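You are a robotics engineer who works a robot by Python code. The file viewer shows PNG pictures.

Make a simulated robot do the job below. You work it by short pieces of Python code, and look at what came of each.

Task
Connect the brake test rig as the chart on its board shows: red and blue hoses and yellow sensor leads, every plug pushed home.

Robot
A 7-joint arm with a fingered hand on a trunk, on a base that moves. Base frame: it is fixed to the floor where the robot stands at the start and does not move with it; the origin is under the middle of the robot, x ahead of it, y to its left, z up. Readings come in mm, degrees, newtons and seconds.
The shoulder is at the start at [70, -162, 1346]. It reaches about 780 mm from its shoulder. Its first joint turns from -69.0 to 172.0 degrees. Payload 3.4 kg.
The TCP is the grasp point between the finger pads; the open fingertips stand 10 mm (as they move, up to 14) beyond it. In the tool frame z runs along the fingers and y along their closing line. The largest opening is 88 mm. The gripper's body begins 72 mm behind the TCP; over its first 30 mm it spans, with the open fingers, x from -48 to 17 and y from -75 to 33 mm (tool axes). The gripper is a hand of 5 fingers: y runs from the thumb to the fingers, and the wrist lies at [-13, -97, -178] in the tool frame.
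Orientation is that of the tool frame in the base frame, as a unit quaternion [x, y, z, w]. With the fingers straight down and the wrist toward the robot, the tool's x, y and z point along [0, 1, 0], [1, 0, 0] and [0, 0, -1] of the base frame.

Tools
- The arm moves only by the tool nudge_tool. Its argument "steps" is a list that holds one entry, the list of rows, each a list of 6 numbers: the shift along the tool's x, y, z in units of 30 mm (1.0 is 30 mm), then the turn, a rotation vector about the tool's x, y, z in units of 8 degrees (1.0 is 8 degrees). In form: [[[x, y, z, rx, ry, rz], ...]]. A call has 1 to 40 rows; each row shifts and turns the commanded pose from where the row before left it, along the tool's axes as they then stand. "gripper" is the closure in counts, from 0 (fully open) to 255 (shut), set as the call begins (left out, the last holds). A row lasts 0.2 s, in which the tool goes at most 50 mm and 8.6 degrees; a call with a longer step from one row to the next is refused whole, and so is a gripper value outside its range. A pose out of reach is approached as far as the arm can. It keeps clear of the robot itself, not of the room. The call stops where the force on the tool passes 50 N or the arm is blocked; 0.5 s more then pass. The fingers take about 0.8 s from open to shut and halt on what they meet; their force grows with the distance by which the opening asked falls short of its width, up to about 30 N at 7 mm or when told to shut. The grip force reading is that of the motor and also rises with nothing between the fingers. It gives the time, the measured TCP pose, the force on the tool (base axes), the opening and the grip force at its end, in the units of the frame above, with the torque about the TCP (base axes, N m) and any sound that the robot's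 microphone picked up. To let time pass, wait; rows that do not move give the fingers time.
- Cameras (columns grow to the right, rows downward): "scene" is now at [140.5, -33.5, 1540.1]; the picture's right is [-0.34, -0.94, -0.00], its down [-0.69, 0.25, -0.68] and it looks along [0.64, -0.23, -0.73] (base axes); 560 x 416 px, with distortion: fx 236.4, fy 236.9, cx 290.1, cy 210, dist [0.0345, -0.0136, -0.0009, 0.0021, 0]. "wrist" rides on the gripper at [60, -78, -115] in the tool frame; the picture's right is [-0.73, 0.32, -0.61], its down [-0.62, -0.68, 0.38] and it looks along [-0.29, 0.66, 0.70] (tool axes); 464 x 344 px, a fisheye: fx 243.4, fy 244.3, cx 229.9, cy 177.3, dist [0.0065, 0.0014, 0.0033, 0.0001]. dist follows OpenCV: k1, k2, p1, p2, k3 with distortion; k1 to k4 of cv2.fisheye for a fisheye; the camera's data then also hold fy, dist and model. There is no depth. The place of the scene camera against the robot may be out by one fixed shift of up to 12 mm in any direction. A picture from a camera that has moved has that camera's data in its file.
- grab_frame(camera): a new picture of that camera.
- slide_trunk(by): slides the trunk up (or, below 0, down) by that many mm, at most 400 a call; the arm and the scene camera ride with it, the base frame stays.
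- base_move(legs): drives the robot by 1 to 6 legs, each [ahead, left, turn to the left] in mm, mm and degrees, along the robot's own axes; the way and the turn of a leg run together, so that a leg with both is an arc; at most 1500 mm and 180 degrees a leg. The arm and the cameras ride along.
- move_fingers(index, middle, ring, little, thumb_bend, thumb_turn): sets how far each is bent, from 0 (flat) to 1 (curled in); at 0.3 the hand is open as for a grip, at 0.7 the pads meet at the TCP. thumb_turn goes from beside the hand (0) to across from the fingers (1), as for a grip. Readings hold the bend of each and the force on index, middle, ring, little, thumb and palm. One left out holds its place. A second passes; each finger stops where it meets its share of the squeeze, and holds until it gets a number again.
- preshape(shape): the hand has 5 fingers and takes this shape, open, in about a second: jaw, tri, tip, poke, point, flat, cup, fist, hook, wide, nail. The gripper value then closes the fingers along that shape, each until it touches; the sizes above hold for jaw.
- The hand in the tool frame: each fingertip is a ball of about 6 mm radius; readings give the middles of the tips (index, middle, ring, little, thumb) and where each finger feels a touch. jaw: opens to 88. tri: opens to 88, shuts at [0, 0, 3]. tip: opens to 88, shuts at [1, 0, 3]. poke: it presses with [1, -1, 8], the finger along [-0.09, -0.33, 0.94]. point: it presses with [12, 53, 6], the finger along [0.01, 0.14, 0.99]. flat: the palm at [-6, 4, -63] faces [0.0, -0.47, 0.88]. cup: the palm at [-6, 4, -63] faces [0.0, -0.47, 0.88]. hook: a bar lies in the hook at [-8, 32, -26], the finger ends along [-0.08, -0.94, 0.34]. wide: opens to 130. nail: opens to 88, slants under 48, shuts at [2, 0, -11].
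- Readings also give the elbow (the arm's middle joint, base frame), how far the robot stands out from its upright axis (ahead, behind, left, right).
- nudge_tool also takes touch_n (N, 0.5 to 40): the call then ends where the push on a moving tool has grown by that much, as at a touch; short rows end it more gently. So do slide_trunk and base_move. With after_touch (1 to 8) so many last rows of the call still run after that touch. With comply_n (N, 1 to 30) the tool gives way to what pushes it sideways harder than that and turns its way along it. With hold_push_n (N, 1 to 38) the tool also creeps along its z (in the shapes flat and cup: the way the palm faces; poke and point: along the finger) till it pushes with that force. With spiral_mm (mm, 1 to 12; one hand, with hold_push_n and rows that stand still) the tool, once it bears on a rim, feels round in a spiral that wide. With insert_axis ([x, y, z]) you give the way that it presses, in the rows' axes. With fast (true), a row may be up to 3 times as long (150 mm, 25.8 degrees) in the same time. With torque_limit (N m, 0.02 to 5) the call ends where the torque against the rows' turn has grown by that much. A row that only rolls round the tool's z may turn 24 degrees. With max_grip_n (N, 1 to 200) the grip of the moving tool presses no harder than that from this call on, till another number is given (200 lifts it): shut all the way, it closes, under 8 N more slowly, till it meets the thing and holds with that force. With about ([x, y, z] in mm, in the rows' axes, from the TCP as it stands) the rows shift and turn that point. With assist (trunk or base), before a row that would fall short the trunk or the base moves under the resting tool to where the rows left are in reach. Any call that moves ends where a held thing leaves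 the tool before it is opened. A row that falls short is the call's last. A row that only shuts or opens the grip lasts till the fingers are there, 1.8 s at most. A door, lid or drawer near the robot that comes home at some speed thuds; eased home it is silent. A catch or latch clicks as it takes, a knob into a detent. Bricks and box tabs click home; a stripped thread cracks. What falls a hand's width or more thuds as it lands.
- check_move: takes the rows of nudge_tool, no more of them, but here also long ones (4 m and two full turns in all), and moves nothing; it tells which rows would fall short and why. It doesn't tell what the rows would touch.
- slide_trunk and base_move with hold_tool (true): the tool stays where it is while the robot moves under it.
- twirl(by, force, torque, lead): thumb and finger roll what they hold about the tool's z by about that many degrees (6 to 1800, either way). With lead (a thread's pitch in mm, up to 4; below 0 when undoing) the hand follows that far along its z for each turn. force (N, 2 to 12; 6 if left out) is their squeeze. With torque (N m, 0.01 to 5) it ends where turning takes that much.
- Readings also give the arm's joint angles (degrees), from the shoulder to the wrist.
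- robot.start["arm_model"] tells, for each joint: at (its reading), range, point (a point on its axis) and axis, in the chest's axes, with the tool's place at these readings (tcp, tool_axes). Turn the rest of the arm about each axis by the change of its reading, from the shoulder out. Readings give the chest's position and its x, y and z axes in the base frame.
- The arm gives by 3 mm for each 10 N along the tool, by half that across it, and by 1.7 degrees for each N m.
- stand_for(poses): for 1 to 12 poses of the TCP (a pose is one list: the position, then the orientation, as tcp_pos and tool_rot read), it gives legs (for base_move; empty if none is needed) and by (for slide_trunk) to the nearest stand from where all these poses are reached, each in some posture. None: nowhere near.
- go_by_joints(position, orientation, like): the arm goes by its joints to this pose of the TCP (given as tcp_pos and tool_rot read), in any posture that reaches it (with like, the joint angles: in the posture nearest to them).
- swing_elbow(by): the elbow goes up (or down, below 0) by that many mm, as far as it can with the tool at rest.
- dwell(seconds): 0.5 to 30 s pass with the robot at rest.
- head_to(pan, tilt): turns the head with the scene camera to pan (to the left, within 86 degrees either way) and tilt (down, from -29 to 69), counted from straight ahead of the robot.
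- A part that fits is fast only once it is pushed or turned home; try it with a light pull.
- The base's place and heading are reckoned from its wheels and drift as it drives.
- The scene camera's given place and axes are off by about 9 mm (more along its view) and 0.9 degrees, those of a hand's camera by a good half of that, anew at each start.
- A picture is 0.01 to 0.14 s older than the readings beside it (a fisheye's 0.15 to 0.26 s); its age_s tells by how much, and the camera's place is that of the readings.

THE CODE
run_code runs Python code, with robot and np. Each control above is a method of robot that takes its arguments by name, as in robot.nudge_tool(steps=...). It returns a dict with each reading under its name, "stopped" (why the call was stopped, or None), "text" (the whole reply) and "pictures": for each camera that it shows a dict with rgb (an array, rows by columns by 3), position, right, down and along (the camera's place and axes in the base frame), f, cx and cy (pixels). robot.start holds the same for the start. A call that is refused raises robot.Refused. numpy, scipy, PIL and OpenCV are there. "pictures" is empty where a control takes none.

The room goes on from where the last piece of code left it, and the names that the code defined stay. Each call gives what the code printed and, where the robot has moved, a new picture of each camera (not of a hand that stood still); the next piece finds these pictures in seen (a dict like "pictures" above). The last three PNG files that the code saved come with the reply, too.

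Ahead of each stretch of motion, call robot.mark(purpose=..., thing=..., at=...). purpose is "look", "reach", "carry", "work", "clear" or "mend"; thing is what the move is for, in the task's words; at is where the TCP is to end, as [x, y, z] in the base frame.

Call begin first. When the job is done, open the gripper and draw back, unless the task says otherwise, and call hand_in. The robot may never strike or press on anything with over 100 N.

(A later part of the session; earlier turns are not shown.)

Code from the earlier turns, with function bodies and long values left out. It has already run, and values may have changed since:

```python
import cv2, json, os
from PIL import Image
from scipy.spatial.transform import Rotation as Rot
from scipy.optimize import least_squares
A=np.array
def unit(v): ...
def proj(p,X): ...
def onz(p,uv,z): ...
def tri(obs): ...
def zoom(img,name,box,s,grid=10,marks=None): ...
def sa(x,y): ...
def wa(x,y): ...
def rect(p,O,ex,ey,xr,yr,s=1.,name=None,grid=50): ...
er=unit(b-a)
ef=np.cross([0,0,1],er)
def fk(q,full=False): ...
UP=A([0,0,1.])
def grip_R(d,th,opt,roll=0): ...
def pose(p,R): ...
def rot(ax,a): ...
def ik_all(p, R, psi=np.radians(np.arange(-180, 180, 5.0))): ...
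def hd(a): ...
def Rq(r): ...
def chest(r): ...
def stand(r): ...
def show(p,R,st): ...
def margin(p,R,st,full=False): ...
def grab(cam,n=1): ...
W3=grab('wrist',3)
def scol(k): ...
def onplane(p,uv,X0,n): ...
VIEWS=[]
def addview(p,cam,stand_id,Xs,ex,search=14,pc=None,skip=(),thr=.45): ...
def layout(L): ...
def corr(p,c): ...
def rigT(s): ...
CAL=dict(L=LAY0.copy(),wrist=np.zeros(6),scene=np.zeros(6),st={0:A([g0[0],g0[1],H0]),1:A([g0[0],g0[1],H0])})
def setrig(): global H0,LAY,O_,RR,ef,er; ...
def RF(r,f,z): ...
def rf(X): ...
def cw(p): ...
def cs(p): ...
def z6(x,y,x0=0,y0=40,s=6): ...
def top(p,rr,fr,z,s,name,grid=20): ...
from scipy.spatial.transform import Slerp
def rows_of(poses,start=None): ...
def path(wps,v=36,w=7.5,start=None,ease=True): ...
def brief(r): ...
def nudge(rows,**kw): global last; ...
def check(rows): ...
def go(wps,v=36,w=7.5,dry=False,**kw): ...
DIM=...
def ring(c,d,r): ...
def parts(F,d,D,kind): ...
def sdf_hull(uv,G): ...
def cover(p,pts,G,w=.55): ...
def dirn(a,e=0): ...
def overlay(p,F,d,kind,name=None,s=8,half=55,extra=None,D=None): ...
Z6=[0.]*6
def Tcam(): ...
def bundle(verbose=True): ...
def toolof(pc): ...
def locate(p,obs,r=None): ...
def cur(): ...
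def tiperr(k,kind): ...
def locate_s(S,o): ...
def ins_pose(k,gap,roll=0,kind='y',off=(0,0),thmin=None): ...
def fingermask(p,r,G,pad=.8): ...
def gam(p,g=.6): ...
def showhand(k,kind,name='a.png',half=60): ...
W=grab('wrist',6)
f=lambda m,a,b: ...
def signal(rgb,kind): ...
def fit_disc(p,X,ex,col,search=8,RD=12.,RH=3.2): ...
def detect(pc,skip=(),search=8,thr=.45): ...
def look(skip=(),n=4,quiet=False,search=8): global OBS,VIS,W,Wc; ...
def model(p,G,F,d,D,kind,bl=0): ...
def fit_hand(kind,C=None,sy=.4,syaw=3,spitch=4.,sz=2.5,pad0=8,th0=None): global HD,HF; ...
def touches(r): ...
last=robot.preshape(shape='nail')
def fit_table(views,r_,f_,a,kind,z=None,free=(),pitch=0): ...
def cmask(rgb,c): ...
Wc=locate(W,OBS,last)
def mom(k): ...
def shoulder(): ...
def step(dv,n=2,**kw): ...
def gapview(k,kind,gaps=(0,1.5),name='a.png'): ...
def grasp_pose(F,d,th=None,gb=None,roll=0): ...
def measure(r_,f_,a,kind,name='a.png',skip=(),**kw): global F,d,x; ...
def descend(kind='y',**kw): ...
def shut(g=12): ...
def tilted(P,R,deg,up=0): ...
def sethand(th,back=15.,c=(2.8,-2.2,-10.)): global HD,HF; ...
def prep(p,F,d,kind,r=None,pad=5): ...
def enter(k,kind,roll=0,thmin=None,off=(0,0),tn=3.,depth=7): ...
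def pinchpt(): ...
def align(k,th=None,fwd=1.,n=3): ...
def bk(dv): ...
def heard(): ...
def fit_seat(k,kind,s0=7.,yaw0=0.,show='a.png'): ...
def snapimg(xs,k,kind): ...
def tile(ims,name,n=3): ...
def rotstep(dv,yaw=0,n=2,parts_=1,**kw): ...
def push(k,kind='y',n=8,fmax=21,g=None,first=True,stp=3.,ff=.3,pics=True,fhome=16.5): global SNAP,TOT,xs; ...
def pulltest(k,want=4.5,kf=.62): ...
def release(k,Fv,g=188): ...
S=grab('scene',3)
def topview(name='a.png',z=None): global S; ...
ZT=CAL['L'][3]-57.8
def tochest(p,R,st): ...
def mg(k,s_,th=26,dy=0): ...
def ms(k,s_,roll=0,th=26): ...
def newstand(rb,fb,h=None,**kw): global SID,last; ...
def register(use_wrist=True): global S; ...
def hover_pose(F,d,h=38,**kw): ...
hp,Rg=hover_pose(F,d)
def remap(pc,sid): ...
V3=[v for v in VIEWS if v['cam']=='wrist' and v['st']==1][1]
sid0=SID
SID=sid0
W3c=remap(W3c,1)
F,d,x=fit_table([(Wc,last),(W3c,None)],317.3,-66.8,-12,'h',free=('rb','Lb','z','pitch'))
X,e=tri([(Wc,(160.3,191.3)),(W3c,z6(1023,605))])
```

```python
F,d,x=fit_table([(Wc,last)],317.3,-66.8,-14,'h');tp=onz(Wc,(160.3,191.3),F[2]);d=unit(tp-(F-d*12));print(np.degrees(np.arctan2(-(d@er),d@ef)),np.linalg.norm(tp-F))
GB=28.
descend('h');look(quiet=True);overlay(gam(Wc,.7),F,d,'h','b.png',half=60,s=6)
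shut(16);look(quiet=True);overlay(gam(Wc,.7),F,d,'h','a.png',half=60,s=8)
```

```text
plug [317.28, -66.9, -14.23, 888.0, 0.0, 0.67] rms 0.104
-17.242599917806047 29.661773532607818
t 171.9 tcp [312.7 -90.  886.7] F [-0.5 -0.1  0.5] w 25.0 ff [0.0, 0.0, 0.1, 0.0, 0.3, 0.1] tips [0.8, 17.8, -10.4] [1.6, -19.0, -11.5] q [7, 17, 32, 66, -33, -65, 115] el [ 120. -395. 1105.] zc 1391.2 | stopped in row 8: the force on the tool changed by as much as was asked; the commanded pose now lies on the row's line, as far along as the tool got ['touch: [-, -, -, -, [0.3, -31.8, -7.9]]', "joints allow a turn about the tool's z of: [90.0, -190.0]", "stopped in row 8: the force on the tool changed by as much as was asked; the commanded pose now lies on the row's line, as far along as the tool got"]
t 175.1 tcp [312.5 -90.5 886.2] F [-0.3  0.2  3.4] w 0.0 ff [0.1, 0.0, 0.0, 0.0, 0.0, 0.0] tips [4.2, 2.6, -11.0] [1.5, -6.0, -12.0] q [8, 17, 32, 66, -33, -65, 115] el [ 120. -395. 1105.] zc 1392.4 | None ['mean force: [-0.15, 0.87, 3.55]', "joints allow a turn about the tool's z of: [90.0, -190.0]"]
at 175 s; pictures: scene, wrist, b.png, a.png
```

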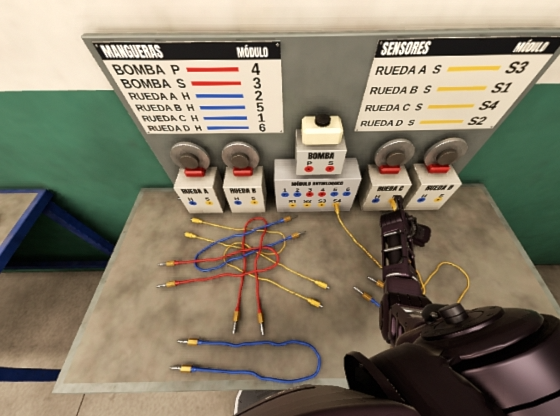

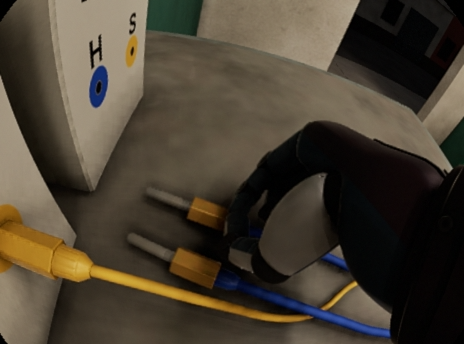

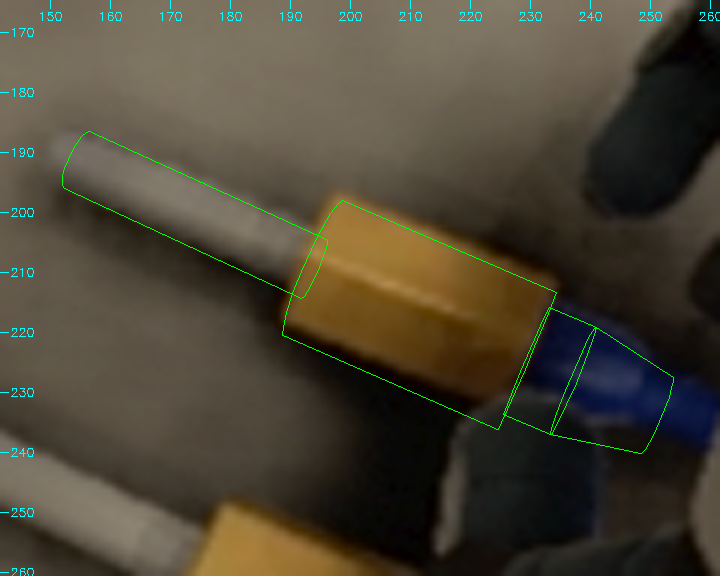

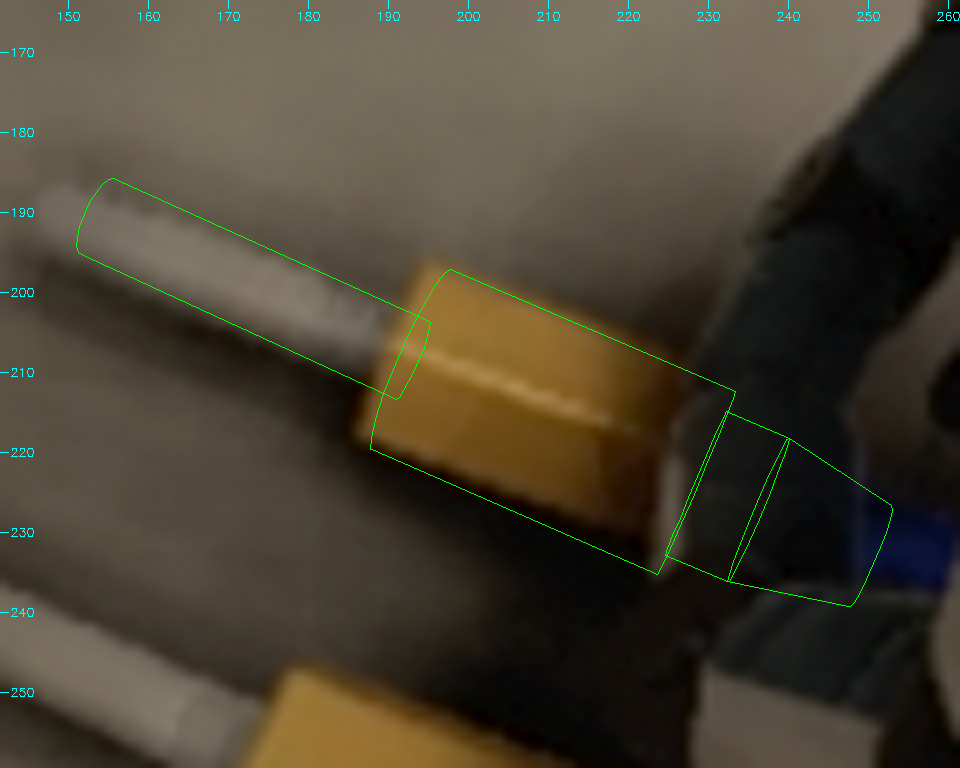

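```python
P,R=cur();yv=R[:,1];robot.mark(purpose='mend',thing='blue hose (D H - 6)',at=(P+yv*16-UP*9).tolist())
nudge([bk(-ef*0+UP*1.2),Z6,Z6],gripper=184)
nudge([bk(yv*2.2)]*8+[Z6]*2,hold_push_n=2,insert_axis=(R.T@-UP).tolist())
look(quiet=True);P,R=cur();print(rf(P));overlay(gam(Wc,.7),F,d,'h','a.png',half=75,s=7)
```

```text
t 176.2 tcp [313.3 -90.9 887.1] F [-0.4 -1.   0.5] w 26.3 ff [0.0, 0.1, 0.0, 0.0, 0.5, 0.1] tips [2.5, 19.1, -10.9] [0.6, -19.2, -11.6] q [7, 17, 32, 66, -33, -65, 115] el [ 120. -395. 1105.] zc 1391.9 | None ['mean force: [0.08, -0.24, 0.26]', 'touch: [-, -, -, -, [-0.7, -40.2, -10.6]]', "joints allow a turn about the tool's z of: [90.0, -190.0]"]
t 178.5 tcp [331.2 -95.5 879.6] F [ 0.2 -0.1  0.4] w 25.4 ff [0.0, 0.0, 0.0, 0.1, 0.0, 0.1] tips [2.5, 19.1, -10.9] [1.6, -19.2, -11.7] q [7, 19, 32, 63, -32, -62, 115] el [ 129. -393. 1110.] zc 1391.9 | None ['mean force: [0.24, 0.01, 0.0]', "joints allow a turn about the tool's z of: [80.0, -160.0]"]
[330.1 -94.8 880.7]
at 178 s; pictures: scene, wrist, a.png
```

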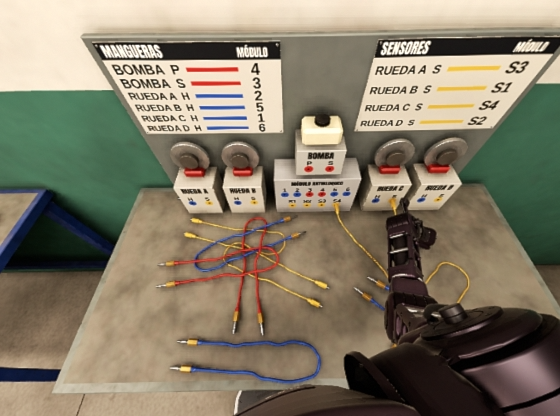

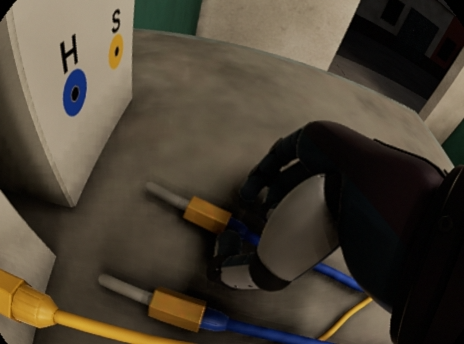

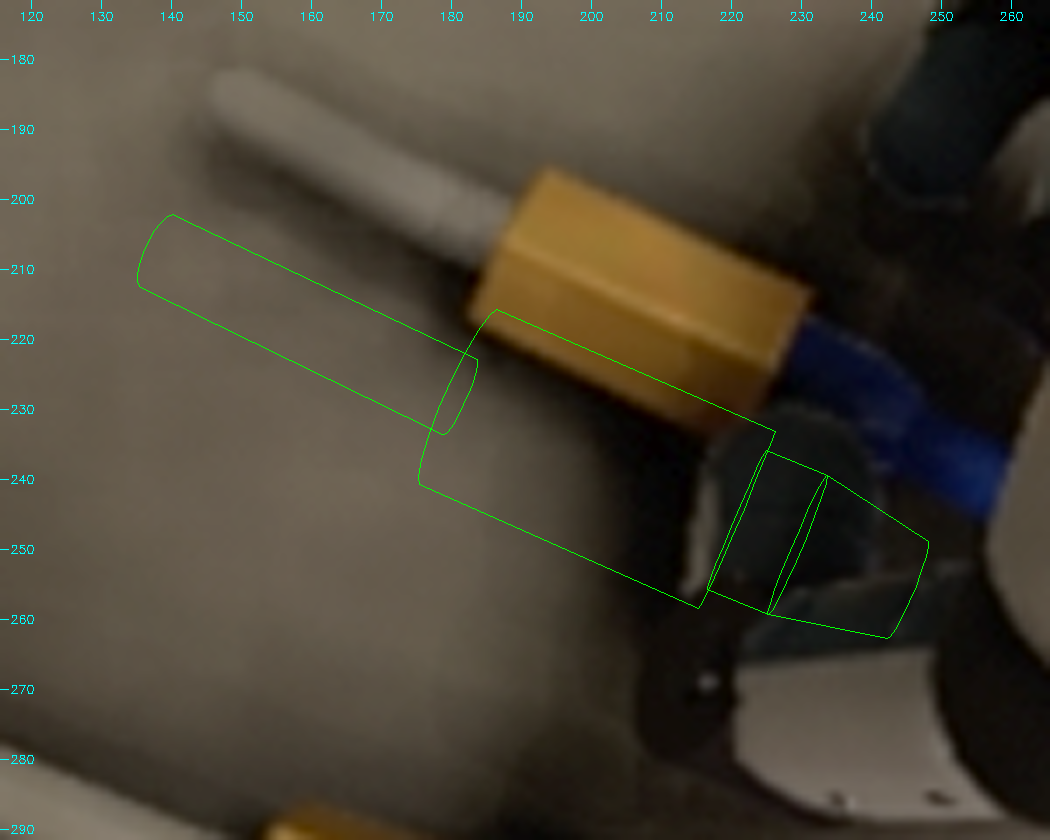

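```python
from scipy.ndimage import map_coordinates as mc
def nipple(p,F,d,rng=7.,D=None):
    # image position of the nipple's axis near its tip, from its two edges
    D=DIM['h'];n=unit(np.cross(d,F-p['position']));I=np.log(p['rgb'].astype(float).mean(2)+12);ss=np.arange(4,23,1.);best=[]
    for a in np.arange(-rng,rng+.01,.25):
      for o in(-.6,0,.6):
        dd=d*np.cos(np.radians(a))+n*np.sin(np.radians(a));c=F+n*o-d*0+(ss[:,None]+8)*dd-8*d;sc=0;e=[]
        for sg in(1,-1):
            v=[mc(I,proj(p,c+n*sg*(D['rp']+q))[:,::-1].T,order=1,mode='nearest') for q in(-.7,.7)];e.append(np.abs(v[0]-v[1]).clip(0,.3).mean())
        best.append((e[0]+e[1]+2*np.sqrt(e[0]*e[1])-.01*abs(o),a,o))
    sc,a,o=max(best);dd=d*np.cos(np.radians(a))+n*np.sin(np.radians(a));return proj(p,F+n*o+(D['Lp']+6)*dd-8*d),sc,a
DIM['h'].update(Lp=29.,rp=3.2)
def measure(r_,f_,a,kind,name='a.png',skip=(),fresh=True,tip=None,**kw):
    global F,d,x
    if fresh: look(skip=skip)
    F,d,x=fit_table([(Wc,last)],r_,f_,a,kind,**kw)
    if kind=='h':
        uv,sc,da=nipple(Wc,F,d) if tip is None else (tip,0,0);c=F-d*11;d=unit(onz(Wc,uv,F[2])-c);F=c+d*11;x[:2]=rf(F)[:2];x[2]=np.degrees(np.arctan2(-(d@er),d@ef));print('nipple',uv,round(sc,2),da,'heading %.1f'%x[2])
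    P,R=cur();print('grip point in tool',R.T@(F-d*GB-P),R.T@d*100)
    if name: overlay(gam(Wc,.7),F,d,kind,name,half=62 if kind=='h' else 50,s=7)
x0=rf(onz(Wc,(188,206),ZT+7.2));measure(x0[0],x0[1],-17,'h',fresh=False)
```

```text
plug [330.95, -68.89, -15.87, 888.0, -0.0, 0.49] rms 0.141
nipple [148.5 185.6] 1.08 -5.0 heading -20.2
grip point in tool [ 0.6 -7.4 -7.9] [89.5  5.1 44.3]
at 178 s; pictures: a.png
```

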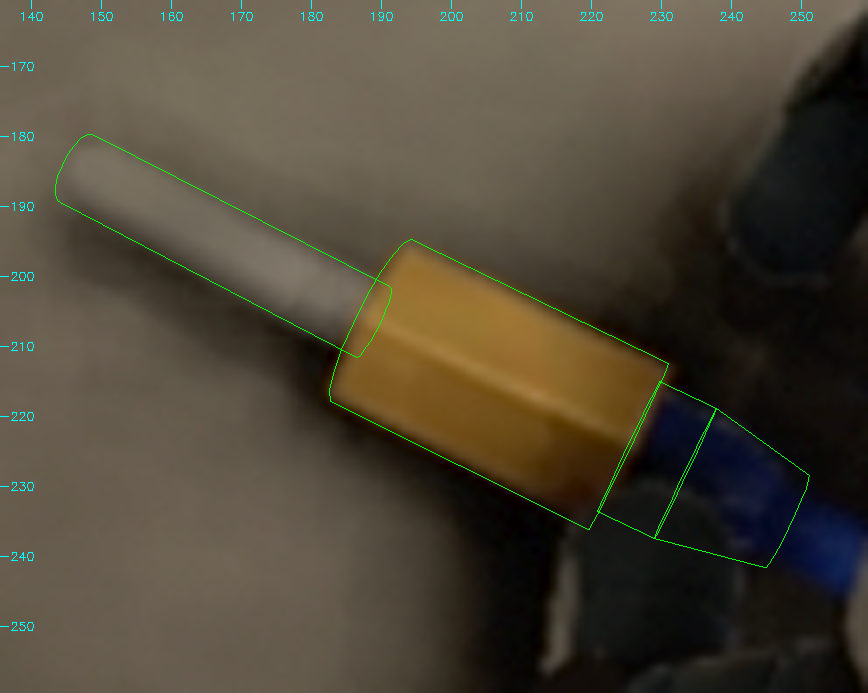

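```python
def isdown(tol=2.2):
    look(quiet=True,n=3);P,R=cur();h=(P+R@A([1.6,0,-11]))[2]-ZT;print('tips over bench %.1f'%h,'grip point in tool',R.T@(F-d*GB-P));return h<7.4+tol
gp,Rg=grasp_pose(F,d);gp=gp+Rg[:,1]*2.5
robot.mark(purpose='reach',thing='blue hose (D H - 6)',at=gp.tolist())
nudge(rows_of([(gp+UP*h,Rg) for h in(2.5,1,-.5,-2,-3.5)]),touch_n=3.5)
if isdown(): shut(16)
measure(x[0],x[1],x[2],'h')
```

```text
t 180.1 tcp [325.6 -93.8 876.7] F [-0.   0.9  2.6] w 24.2 ff [1.4, 0.0, 0.1, 0.0, 0.5, 0.1] tips [2.1, 18.4, -10.1] [1.1, -18.9, -11.5] q [9, 19, 33, 60, -33, -64, 117] el [ 127. -381. 1112.] zc 1391.9 | stopped in row 5: the force on the tool changed by as much as was asked; the commanded pose now lies on the row's line, as far along as the tool got ['touch: [[-2.4, 15.2, -5.0], -, -, -, [-2.6, -16.7, -5.5]]', "joints allow a turn about the tool's z of: [70.0, -170.0]", "stopped in row 5: the force on the tool changed by as much as was asked; the commanded pose now lies on the row's line, as far along as the tool got"]
tips over bench 6.2 grip point in tool [  2.1  -2.7 -11.8]
t 181.4 tcp [326.1 -94.8 875.3] F [-0.1  0.4 -0.1] w 6.5 ff [9.3, 0.0, 0.0, 0.0, 10.3, 0.0] tips [3.8, 6.4, -10.5] [2.3, -11.4, -12.4] q [9, 19, 33, 60, -33, -63, 117] el [ 127. -381. 1112.] zc 1391.9 | None ['mean force: [0.19, 0.28, 2.36]', 'touch: [[5.4, 2.7, -9.8], -, -, -, [3.5, -7.6, -10.1]]', "joints allow a turn about the tool's z of: [70.0, -170.0]"]
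vis [325.6 -93.8 875.5] cam [ 255.5  -62.7 1000.9] {'DH': [0.0, -0.0], 'DS': [-0.0, 0.1]} []
plug [331.48, -68.05, -15.6, 888.0, -0.0, 0.46] rms 0.129
nipple [147.9 176.9] 1.15 -4.5 heading -19.5
grip point in tool [  3.8  -2.4 -12. ] [90.3 -1.2 43. ]
at 182 s; pictures: scene, wrist, a.png
```

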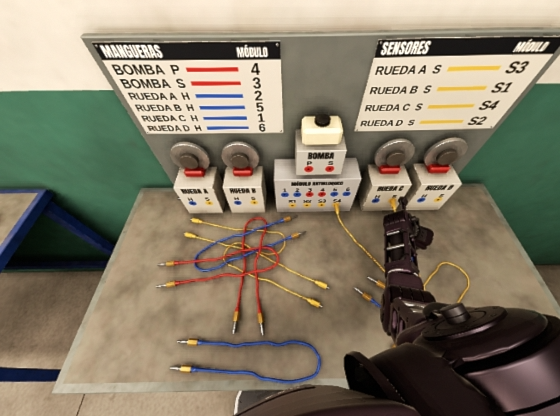

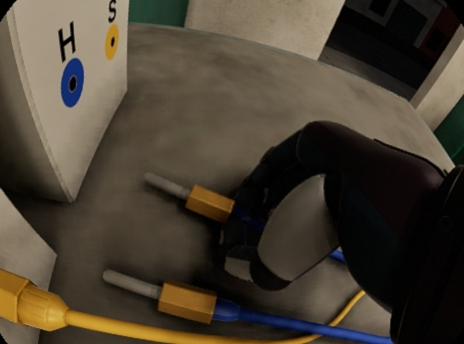

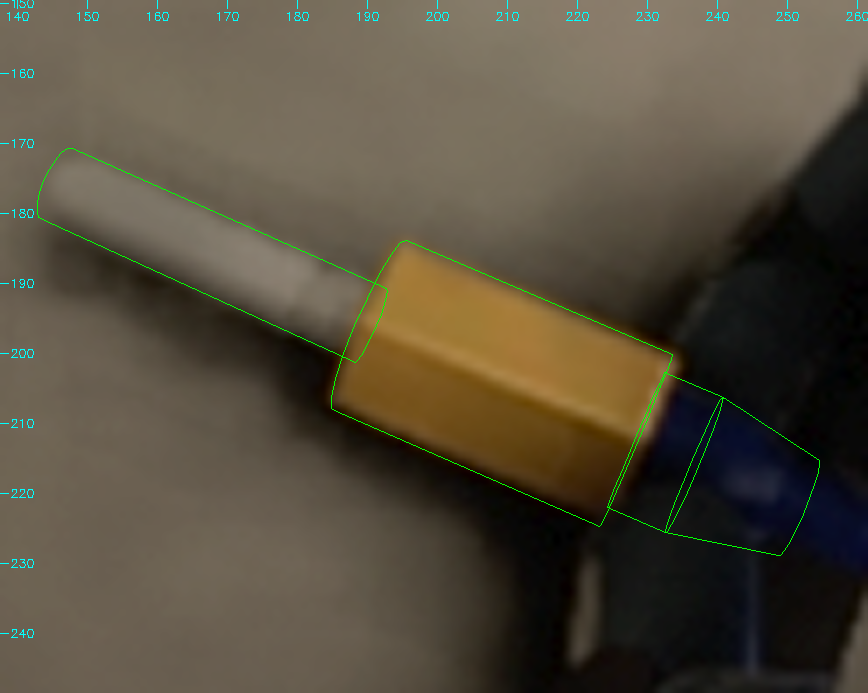

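```python
look()
overlay(gam(Wc,.7),F,d,'h','a.png',half=70,s=6)
topview('b.png')
Image.fromarray(cv2.resize(gam(Wc,.7)['rgb'],None,fx=2,fy=2,interpolation=cv2.INTER_CUBIC)).save('c.png')
```

```text
vis [325.5 -93.9 875.3] cam [ 255.4  -62.8 1000.7] {'DH': [0.0, -0.1], 'DS': [-0.0, 0.1]} []
at 182 s; pictures: a.png, b.png, c.png
```

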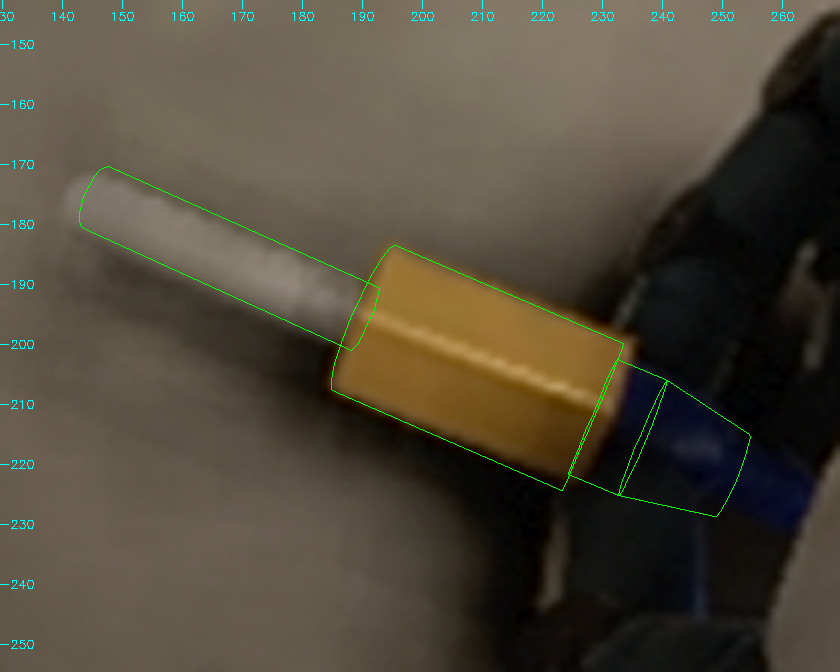

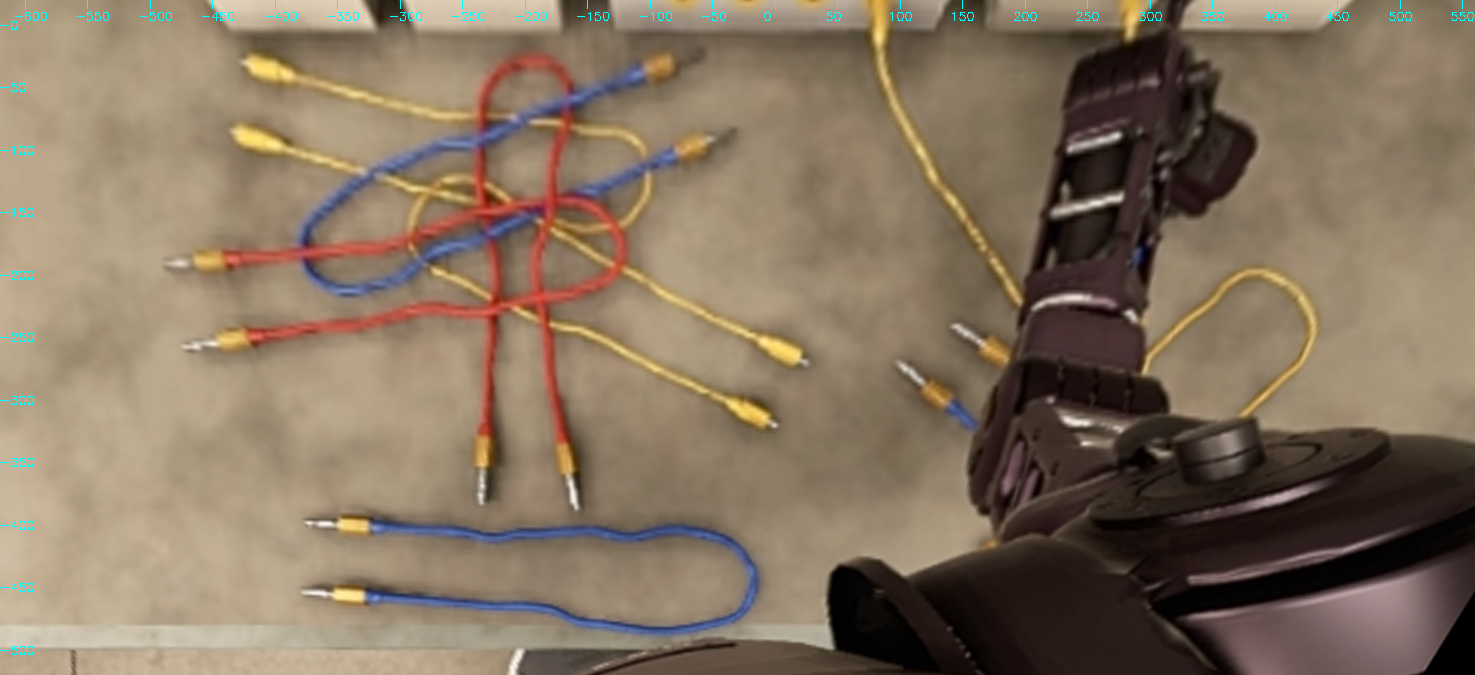

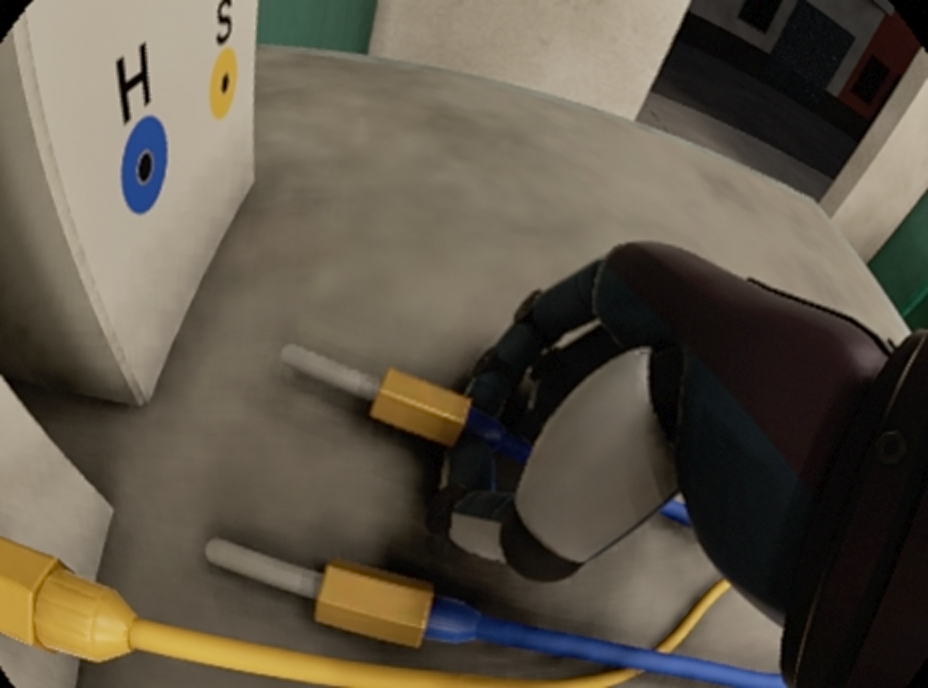

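```python
W0=dict(Wc);F0,d0=F.copy(),d.copy();last0=last
P,R=cur(); HF,HD=R.T@(F-P),R.T@d
pt,Rt=ins_pose('DH',15,kind='h');print(rf(pt),rf(P))
robot.mark(purpose='carry',thing='blue hose plug to D H',at=pt.tolist())
ps=[(P+UP*h,R) for h in(1,2.2,3.7,6,10)]
ps+=path([(pt-ef*6-UP*14,Slerp([0,1],Rot.from_matrix([R,Rt]))(.75).as_matrix()),(pt,Rt)],v=12,w=4,start=ps[-1],ease=False)
rows=rows_of(ps);t=check(rows);print(len(rows),t[:200])
if t.startswith('every'):
    nudge(rows+[Z6]);look();showhand('DH','h',half=75)
    S=grab('scene',3);c=proj(cs(S),RF(*LAY['DH']));zoom(gam(S,.8)['rgb'],'b.png',[c[0]-50,c[1]-40,c[0]+50,c[1]+40],8,marks=[c])
```

```text
[355.  -70.4 925.9] [325.5 -93.9 875.3]
10 every row is in reach
fingertips at the last pose, as now bent (base frame): [[685.0, -593.0, 938.0], [666.0, -576.0, 964.0], [654.0, -568.0, 962.0], [644.0, -563.0, 964.0], [690.0, -576.0, 939.0]]
t 184.4 tcp [355.7 -72.4 926.3] F [-0.6  0.3 -0.3] w 5.0 ff [5.9, 0.1, 0.0, 0.0, 6.0, 0.1] tips [2.7, 5.4, -10.9] [2.3, -11.4, -12.4] q [2, 26, 33, 71, -15, -58, 94] el [ 172. -404. 1123.] zc 1391.9 | None ['touch: [[3.2, 2.3, -11.8], -, -, -, [3.8, -7.6, -13.2]]', "joints allow a turn about the tool's z of: [80.0, -120.0]"]
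vis [354.9 -72.6 926.4] cam [ 278.1  -67.  1051.5] {'DH': [0.2, -0.0], 'DS': [-0.2, 0.0]} []
at 184 s; pictures: scene, wrist, a.png, b.png
```

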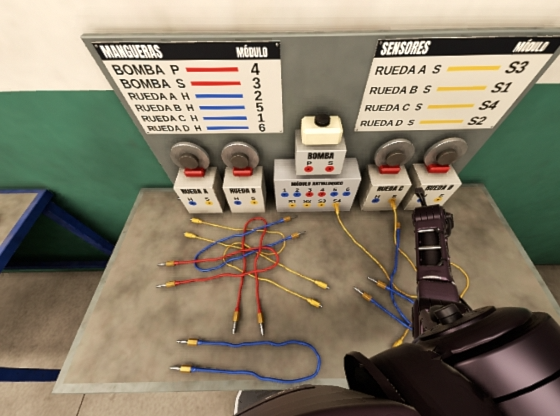

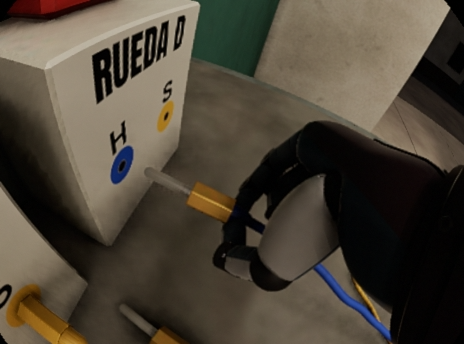

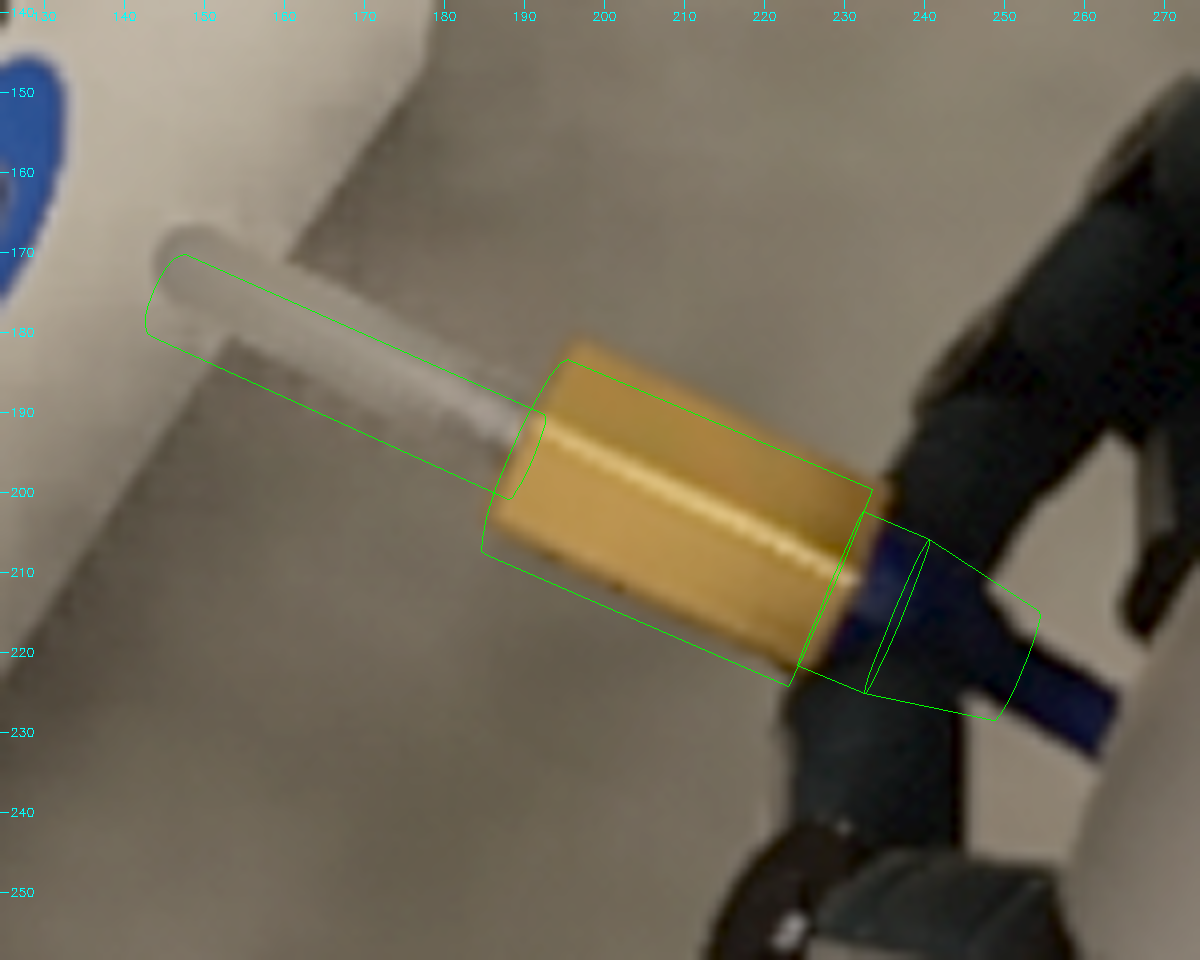

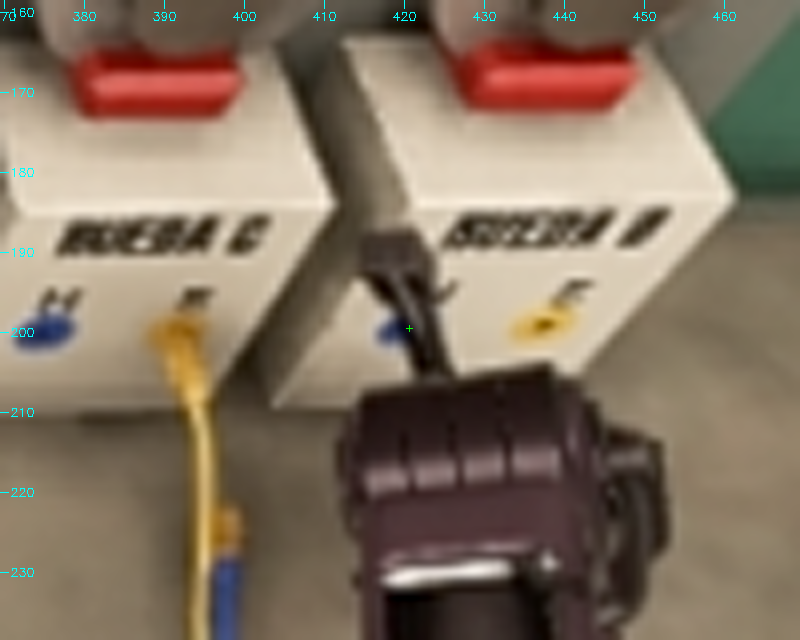

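```python
def hexpts(F,d,phi,Rc,Lb):
    s=unit(np.cross(d,UP));u=np.cross(s,d);a=np.radians(phi+60*np.arange(6))
    v=np.cos(a)[:,None]*s+np.sin(a)[:,None]*u
    return np.vstack([F+v*Rc,F-d*Lb+v*Rc])
def tipfit(p,F,d,Lp,rp=3.2,rng=6,ax=4,ret=False):
    # centre of the nipple's round end in the picture: capsule outline laid on the gradients
    I=np.log(p['rgb'].astype(float)+10);C=F+d*(Lp-rp);c=proj(p,C);b=proj(p,F+d*(Lp-18));e=unit(c-b);n=A([-e[1],e[0]])
    rpx=np.linalg.norm(proj(p,C+unit(np.cross(d,C-p['position']))*rp)-c);f0=proj(p,F-d*10)
    def grad(Q,N):
        g=np.stack([mc(I[...,k],(Q+N*.8)[:,::-1].T,order=1,mode='nearest')-mc(I[...,k],(Q-N*.8)[:,::-1].T,order=1,mode='nearest') for k in range(3)],1)
        return np.sqrt(np.minimum(np.linalg.norm(g,axis=1)/1.73,.35))
    an=np.radians(np.arange(-75,76,15));ss=np.arange(1,17,1.5)
    def sc(o):
        cc=c+e*o[0]+n*o[1];e2=unit(cc-f0);n2=A([-e2[1],e2[0]]);N=np.cos(an)[:,None]*e2+np.sin(an)[:,None]*n2
        return grad(cc+N*rpx,N).mean()*1.2+sum(grad(cc-ss[:,None]*e2+sg*n2*rpx,np.tile(n2,(len(ss),1))).mean() for sg in(1,-1))
    g=[(sc((a,b_)),a,b_) for a in np.arange(-ax,ax+.1,.5) for b_ in np.arange(-rng,rng+.1,.5)];_,a,b_=max(g)
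    g=[(sc((a+i,b_+j)),a+i,b_+j) for i in np.arange(-.5,.51,.125) for j in np.arange(-.5,.51,.125)];s_,a,b_=max(g)
    return c+e*a+n*b_,s_,rpx
def hexmodel(p,G,F,d,phi,Rc,Lb,bl):
    m=1/(1+np.exp(np.clip((sdf_hull(proj(p,hexpts(F,d,phi,Rc,Lb)),G)-bl)/.5,-30,30)))
    if (p['position']-F+d*Lb)@d<0: m=m*(1-cover(p,np.vstack([ring(F-d*Lb,d,5.8),ring(F-d*(Lb+5),d,5.8)]),G))
    return m
def drawh(p,F,d,phi,uv=None,name=None,half=62,s=7,extra=None):
    c=proj(p,F+d*4);box=[max(int(c[0]-half),0),max(int(c[1]-half*.7),0),int(c[0]+half),int(c[1]+half*.7)];im=zoom(gam(p,.7)['rgb'],None,box,s,10,extra)
    T=lambda h:((h-box[:2]+.5)*s-.5).round().astype(np.int32);H=proj(p,hexpts(F,d,phi,HX['Rc'],HX['Lb']))
    for q in list(H):cv2.drawMarker(im,tuple(map(int,T(q))),(0,255,0),cv2.MARKER_CROSS,5,1)
    cv2.polylines(im,[T(cv2.convexHull(H.astype(np.float32))[:,0])],True,(0,255,0),1)
    C=F+d*(HX['Lp']-3.2);r_=np.linalg.norm(proj(p,C+unit(np.cross(d,C-p['position']))*3.2)-proj(p,C))
    cv2.circle(im,tuple(map(int,T(proj(p,C)))),int(r_*s),(0,255,0),1)
    if uv is not None: cv2.drawMarker(im,tuple(map(int,T(uv))),(255,0,0),cv2.MARKER_CROSS,9,1)
    if name: Image.fromarray(im).save(name)
    return im
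HX=dict(Rc=8.,Lb=23.,Lp=29.5)
uv0,s_,rpx=tipfit(W0,F0,d0,29.5);print(uv0,s_,rpx)
G,s=prep(W0,F0,d0,'h',last0,5)
def un(x): return RF(x[0],x[1],ZT+x[3]*.866),dirn(x[2])
def res(x):
    F_,d_=un(x);return np.r_[(hexmodel(W0,G,F_,d_,x[7],x[3],x[4],x[6])-s)/.5,(proj(W0,F_+d_*(x[5]-3.2))-uv0)/.15,(x[6]-.3)/.1,x[7]/3]
o=least_squares(res,[*rf(F0)[:2],-19.5,8,23,29.5,.3,0],loss='soft_l1',f_scale=1.5);print(o.x.round(2).tolist(),np.std(o.fun)*.5)
HX=dict(Rc=o.x[3],Lb=o.x[4],Lp=o.x[5]);F1,d1=un(o.x);drawh(W0,F1,d1,o.x[7],uv0,'a.png')
P0,R0=toolof(W0);print('in tool',R0.T@(F1-P0),R0.T@d1*100)
P,R=cur();uv,s_,rpx=tipfit(Wc,P+R@HF,R@HD,HX['Lp']);print(uv,s_);drawh(Wc,P+R@R0.T@(F1-P0),R@R0.T@d1,0,uv,'b.png')
```

```text
[145.9 177. ] 1.5473139515619723 5.560864086867444
[331.84, -68.16, -18.0, 8.51, 24.01, 31.34, 0.3, -0.69] 0.1370013727964895
in tool [29.3 -3.  -0.2] [90.2 -3.8 43. ]
[149.4 171.8] 1.4333302240241381
at 184 s; pictures: a.png, b.png
```

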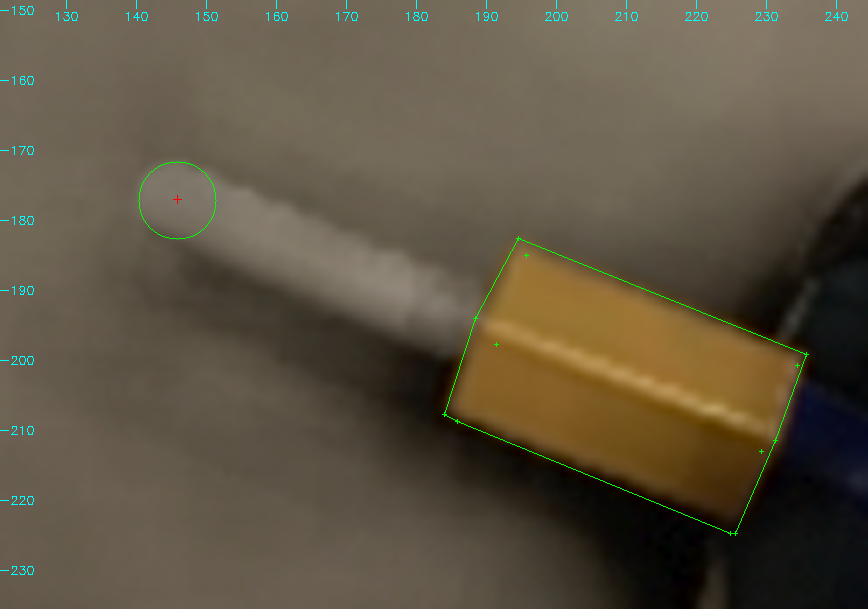

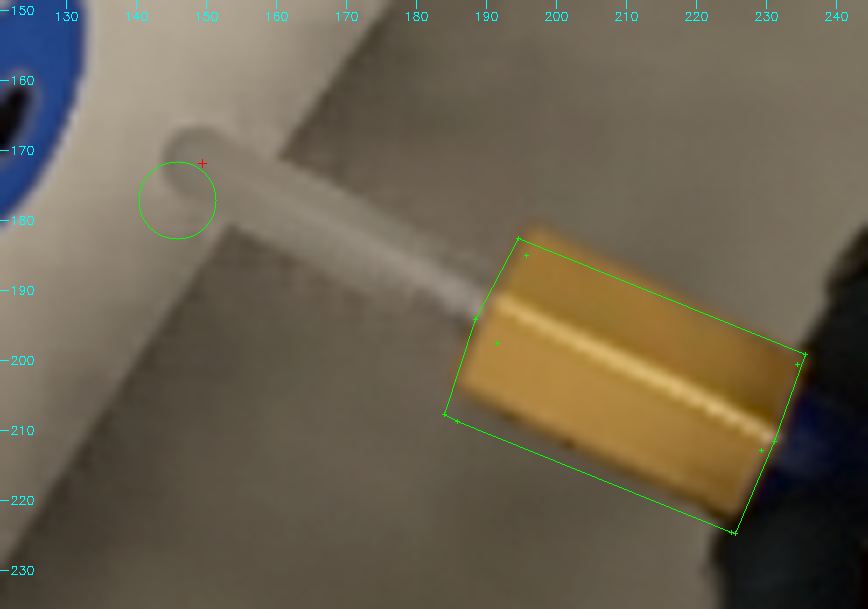

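```python
def fit_hose(uv=None,sy=.5,syaw=3.,spitch=3.,sz=1.2,name='a.png',k=None,rng=7):
    global HF,HD,HPHI
    P,R=cur();t0=np.degrees(np.arctan2(HD[2],HD[0]));y0=np.degrees(np.arcsin(HD[1]))
    def un(x):
        t,y=np.radians(x[3]),np.radians(x[4]);return x[:3],A([np.cos(t)*np.cos(y),np.sin(y),np.sin(t)*np.cos(y)])
    x=np.r_[HF,t0,y0,.3,0.];ti,tt=A(last['fingertips'][0]),A(last['fingertips'][4]);C=(ti+tt)/2+[0,.5,0];u0=unit(np.cross([0,1,0],HD));given=uv is not None
    for it,pad in enumerate((8,4)):
        f_,d_=un(x);G,s=prep(Wc,P+R@f_,R@d_,'h',last,pad)
        if not given: uv,sc,_=tipfit(Wc,P+R@f_,R@d_,HX['Lp'],rng=rng if it==0 else 2,ax=4 if it==0 else 2)
        def res(x):
            f_,d_=un(x);c=f_+d_*((C-f_)@d_)
            return np.r_[(hexmodel(Wc,G,P+R@f_,R@d_,x[6],HX['Rc'],HX['Lb'],x[5])-s)/.9,(proj(Wc,P+R@(f_+d_*(HX['Lp']-3.2)))-uv)/.25,(c[1]-C[1])/sy,((c-C)@u0)/sz,(x[4]-y0)/syaw,(x[3]-t0)/spitch,(x[5]-.2)/.3,x[6]/10]
        o=least_squares(res,x,loss='soft_l1',f_scale=2.,max_nfev=40);x=o.x
    HF,HD=un(x);HPHI=x[6];c=HF+HD*((C-HF)@HD);J=o.jac;cov=np.linalg.inv(J.T@J)
    print('in hand F',HF,'pitch %.1f(+-%.1f) yaw %.1f(+-%.1f)'%(x[3],cov[3,3]**.5,x[4],cov[4,4]**.5),'pinch',c,'fingers',C,'back %.1f'%((HF-c)@HD),'tip',HF+HD*HX['Lp'],'bl %.2f phi %.0f'%(x[5],x[6]),'uv',uv)
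    if name: drawh(Wc,P+R@HF,R@HD,HPHI,uv,name,half=75 if k else 62,extra=[proj(Wc,RF(*LAY[k]))] if k else None)
DIM['h']['Lp']=31.
HF,HD=R0.T@(F1-P0),R0.T@d1
fit_hose(k='DH');tiperr('DH','h')
```

```text
in hand F [29.4 -1.3 -0.7] pitch 24.4(+-0.6) yaw 1.6(+-0.4) pinch [  3.   -2.1 -12.7] fingers [  2.5  -2.5 -11.7] back 29.0 tip [57.9 -0.4 12.2] bl -0.14 phi 1 uv [149.2 171.9]
tip-socket [2.51, -15.44, 1.84] yaw -2.3 pitch 1.2
at 184 s; pictures: a.png
```

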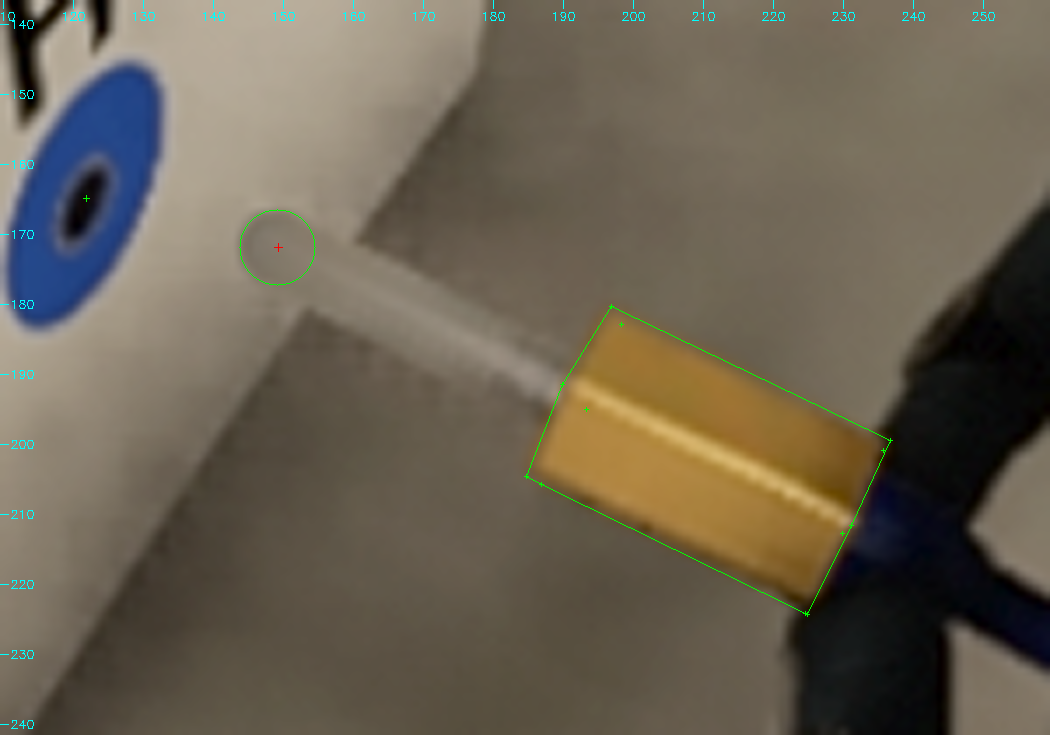

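```python
def enter_h(k,roll=0,thmin=None,off=(0,0),tn=3.,depth=27):
    pt,Rt=ins_pose(k,3,roll,'h',off,thmin);robot.mark(purpose='work',thing='hose plug into '+k,at=(pt+ef*(3+DIM['h']['Lp'])).tolist())
    ps=path([(pt,Rt)],v=5,w=2.5);ds=[1.5,3,4.3,5.6,7,8.5,10,12];ds+=list(np.arange(14,depth+3.1,2.));ps+=[(pt+ef*s,Rt) for s in ds]
    rows=rows_of(ps);t=check(rows)
    if not t.startswith('every'): print(t);raise RuntimeError
    nudge(rows,touch_n=tn)
enter_h('DH');mom('DH');look();tiperr('DH','h');P,R=cur();drawh(Wc,P+R@HF,R@HD,HPHI,None,'a.png',half=75,extra=[proj(Wc,RF(*LAY['DH']))]);
```

```text
t 188.0 tcp [356.4 -44.6 926.9] F [ 0.2 -1.5 -0.4] w 3.8 ff [10.5, 0.0, 0.0, 0.1, 11.0, 0.0] tips [2.4, 5.4, -10.0] [2.1, -11.2, -12.6] q [7, 28, 31, 63, -14, -56, 92] el [ 170. -375. 1131.] zc 1391.9 | stopped in row 16: the force on the tool changed by as much as was asked; the commanded pose now lies on the row's line, as far along as the tool got ['touch: [[4.3, 2.1, -11.0], -, -, -, [4.6, -7.4, -11.1]]', "joints allow a turn about the tool's z of: [60.0, -110.0]", "stopped in row 16: the force on the tool changed by as much as was asked; the commanded pose now lies on the row's line, as far along as the tool got"]
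F [ 0.2 -1.5 -0.4] M about hole [ 10.9 -28.6   2.6]
vis [355.4 -45.  925.9] cam [ 278.7  -39.3 1051.1] {'DS': [-0.0, -0.0]} []
tip-socket [0.94, 12.42, -0.0] yaw -0.2 pitch -0.1
at 188 s; pictures: scene, wrist, a.png
```

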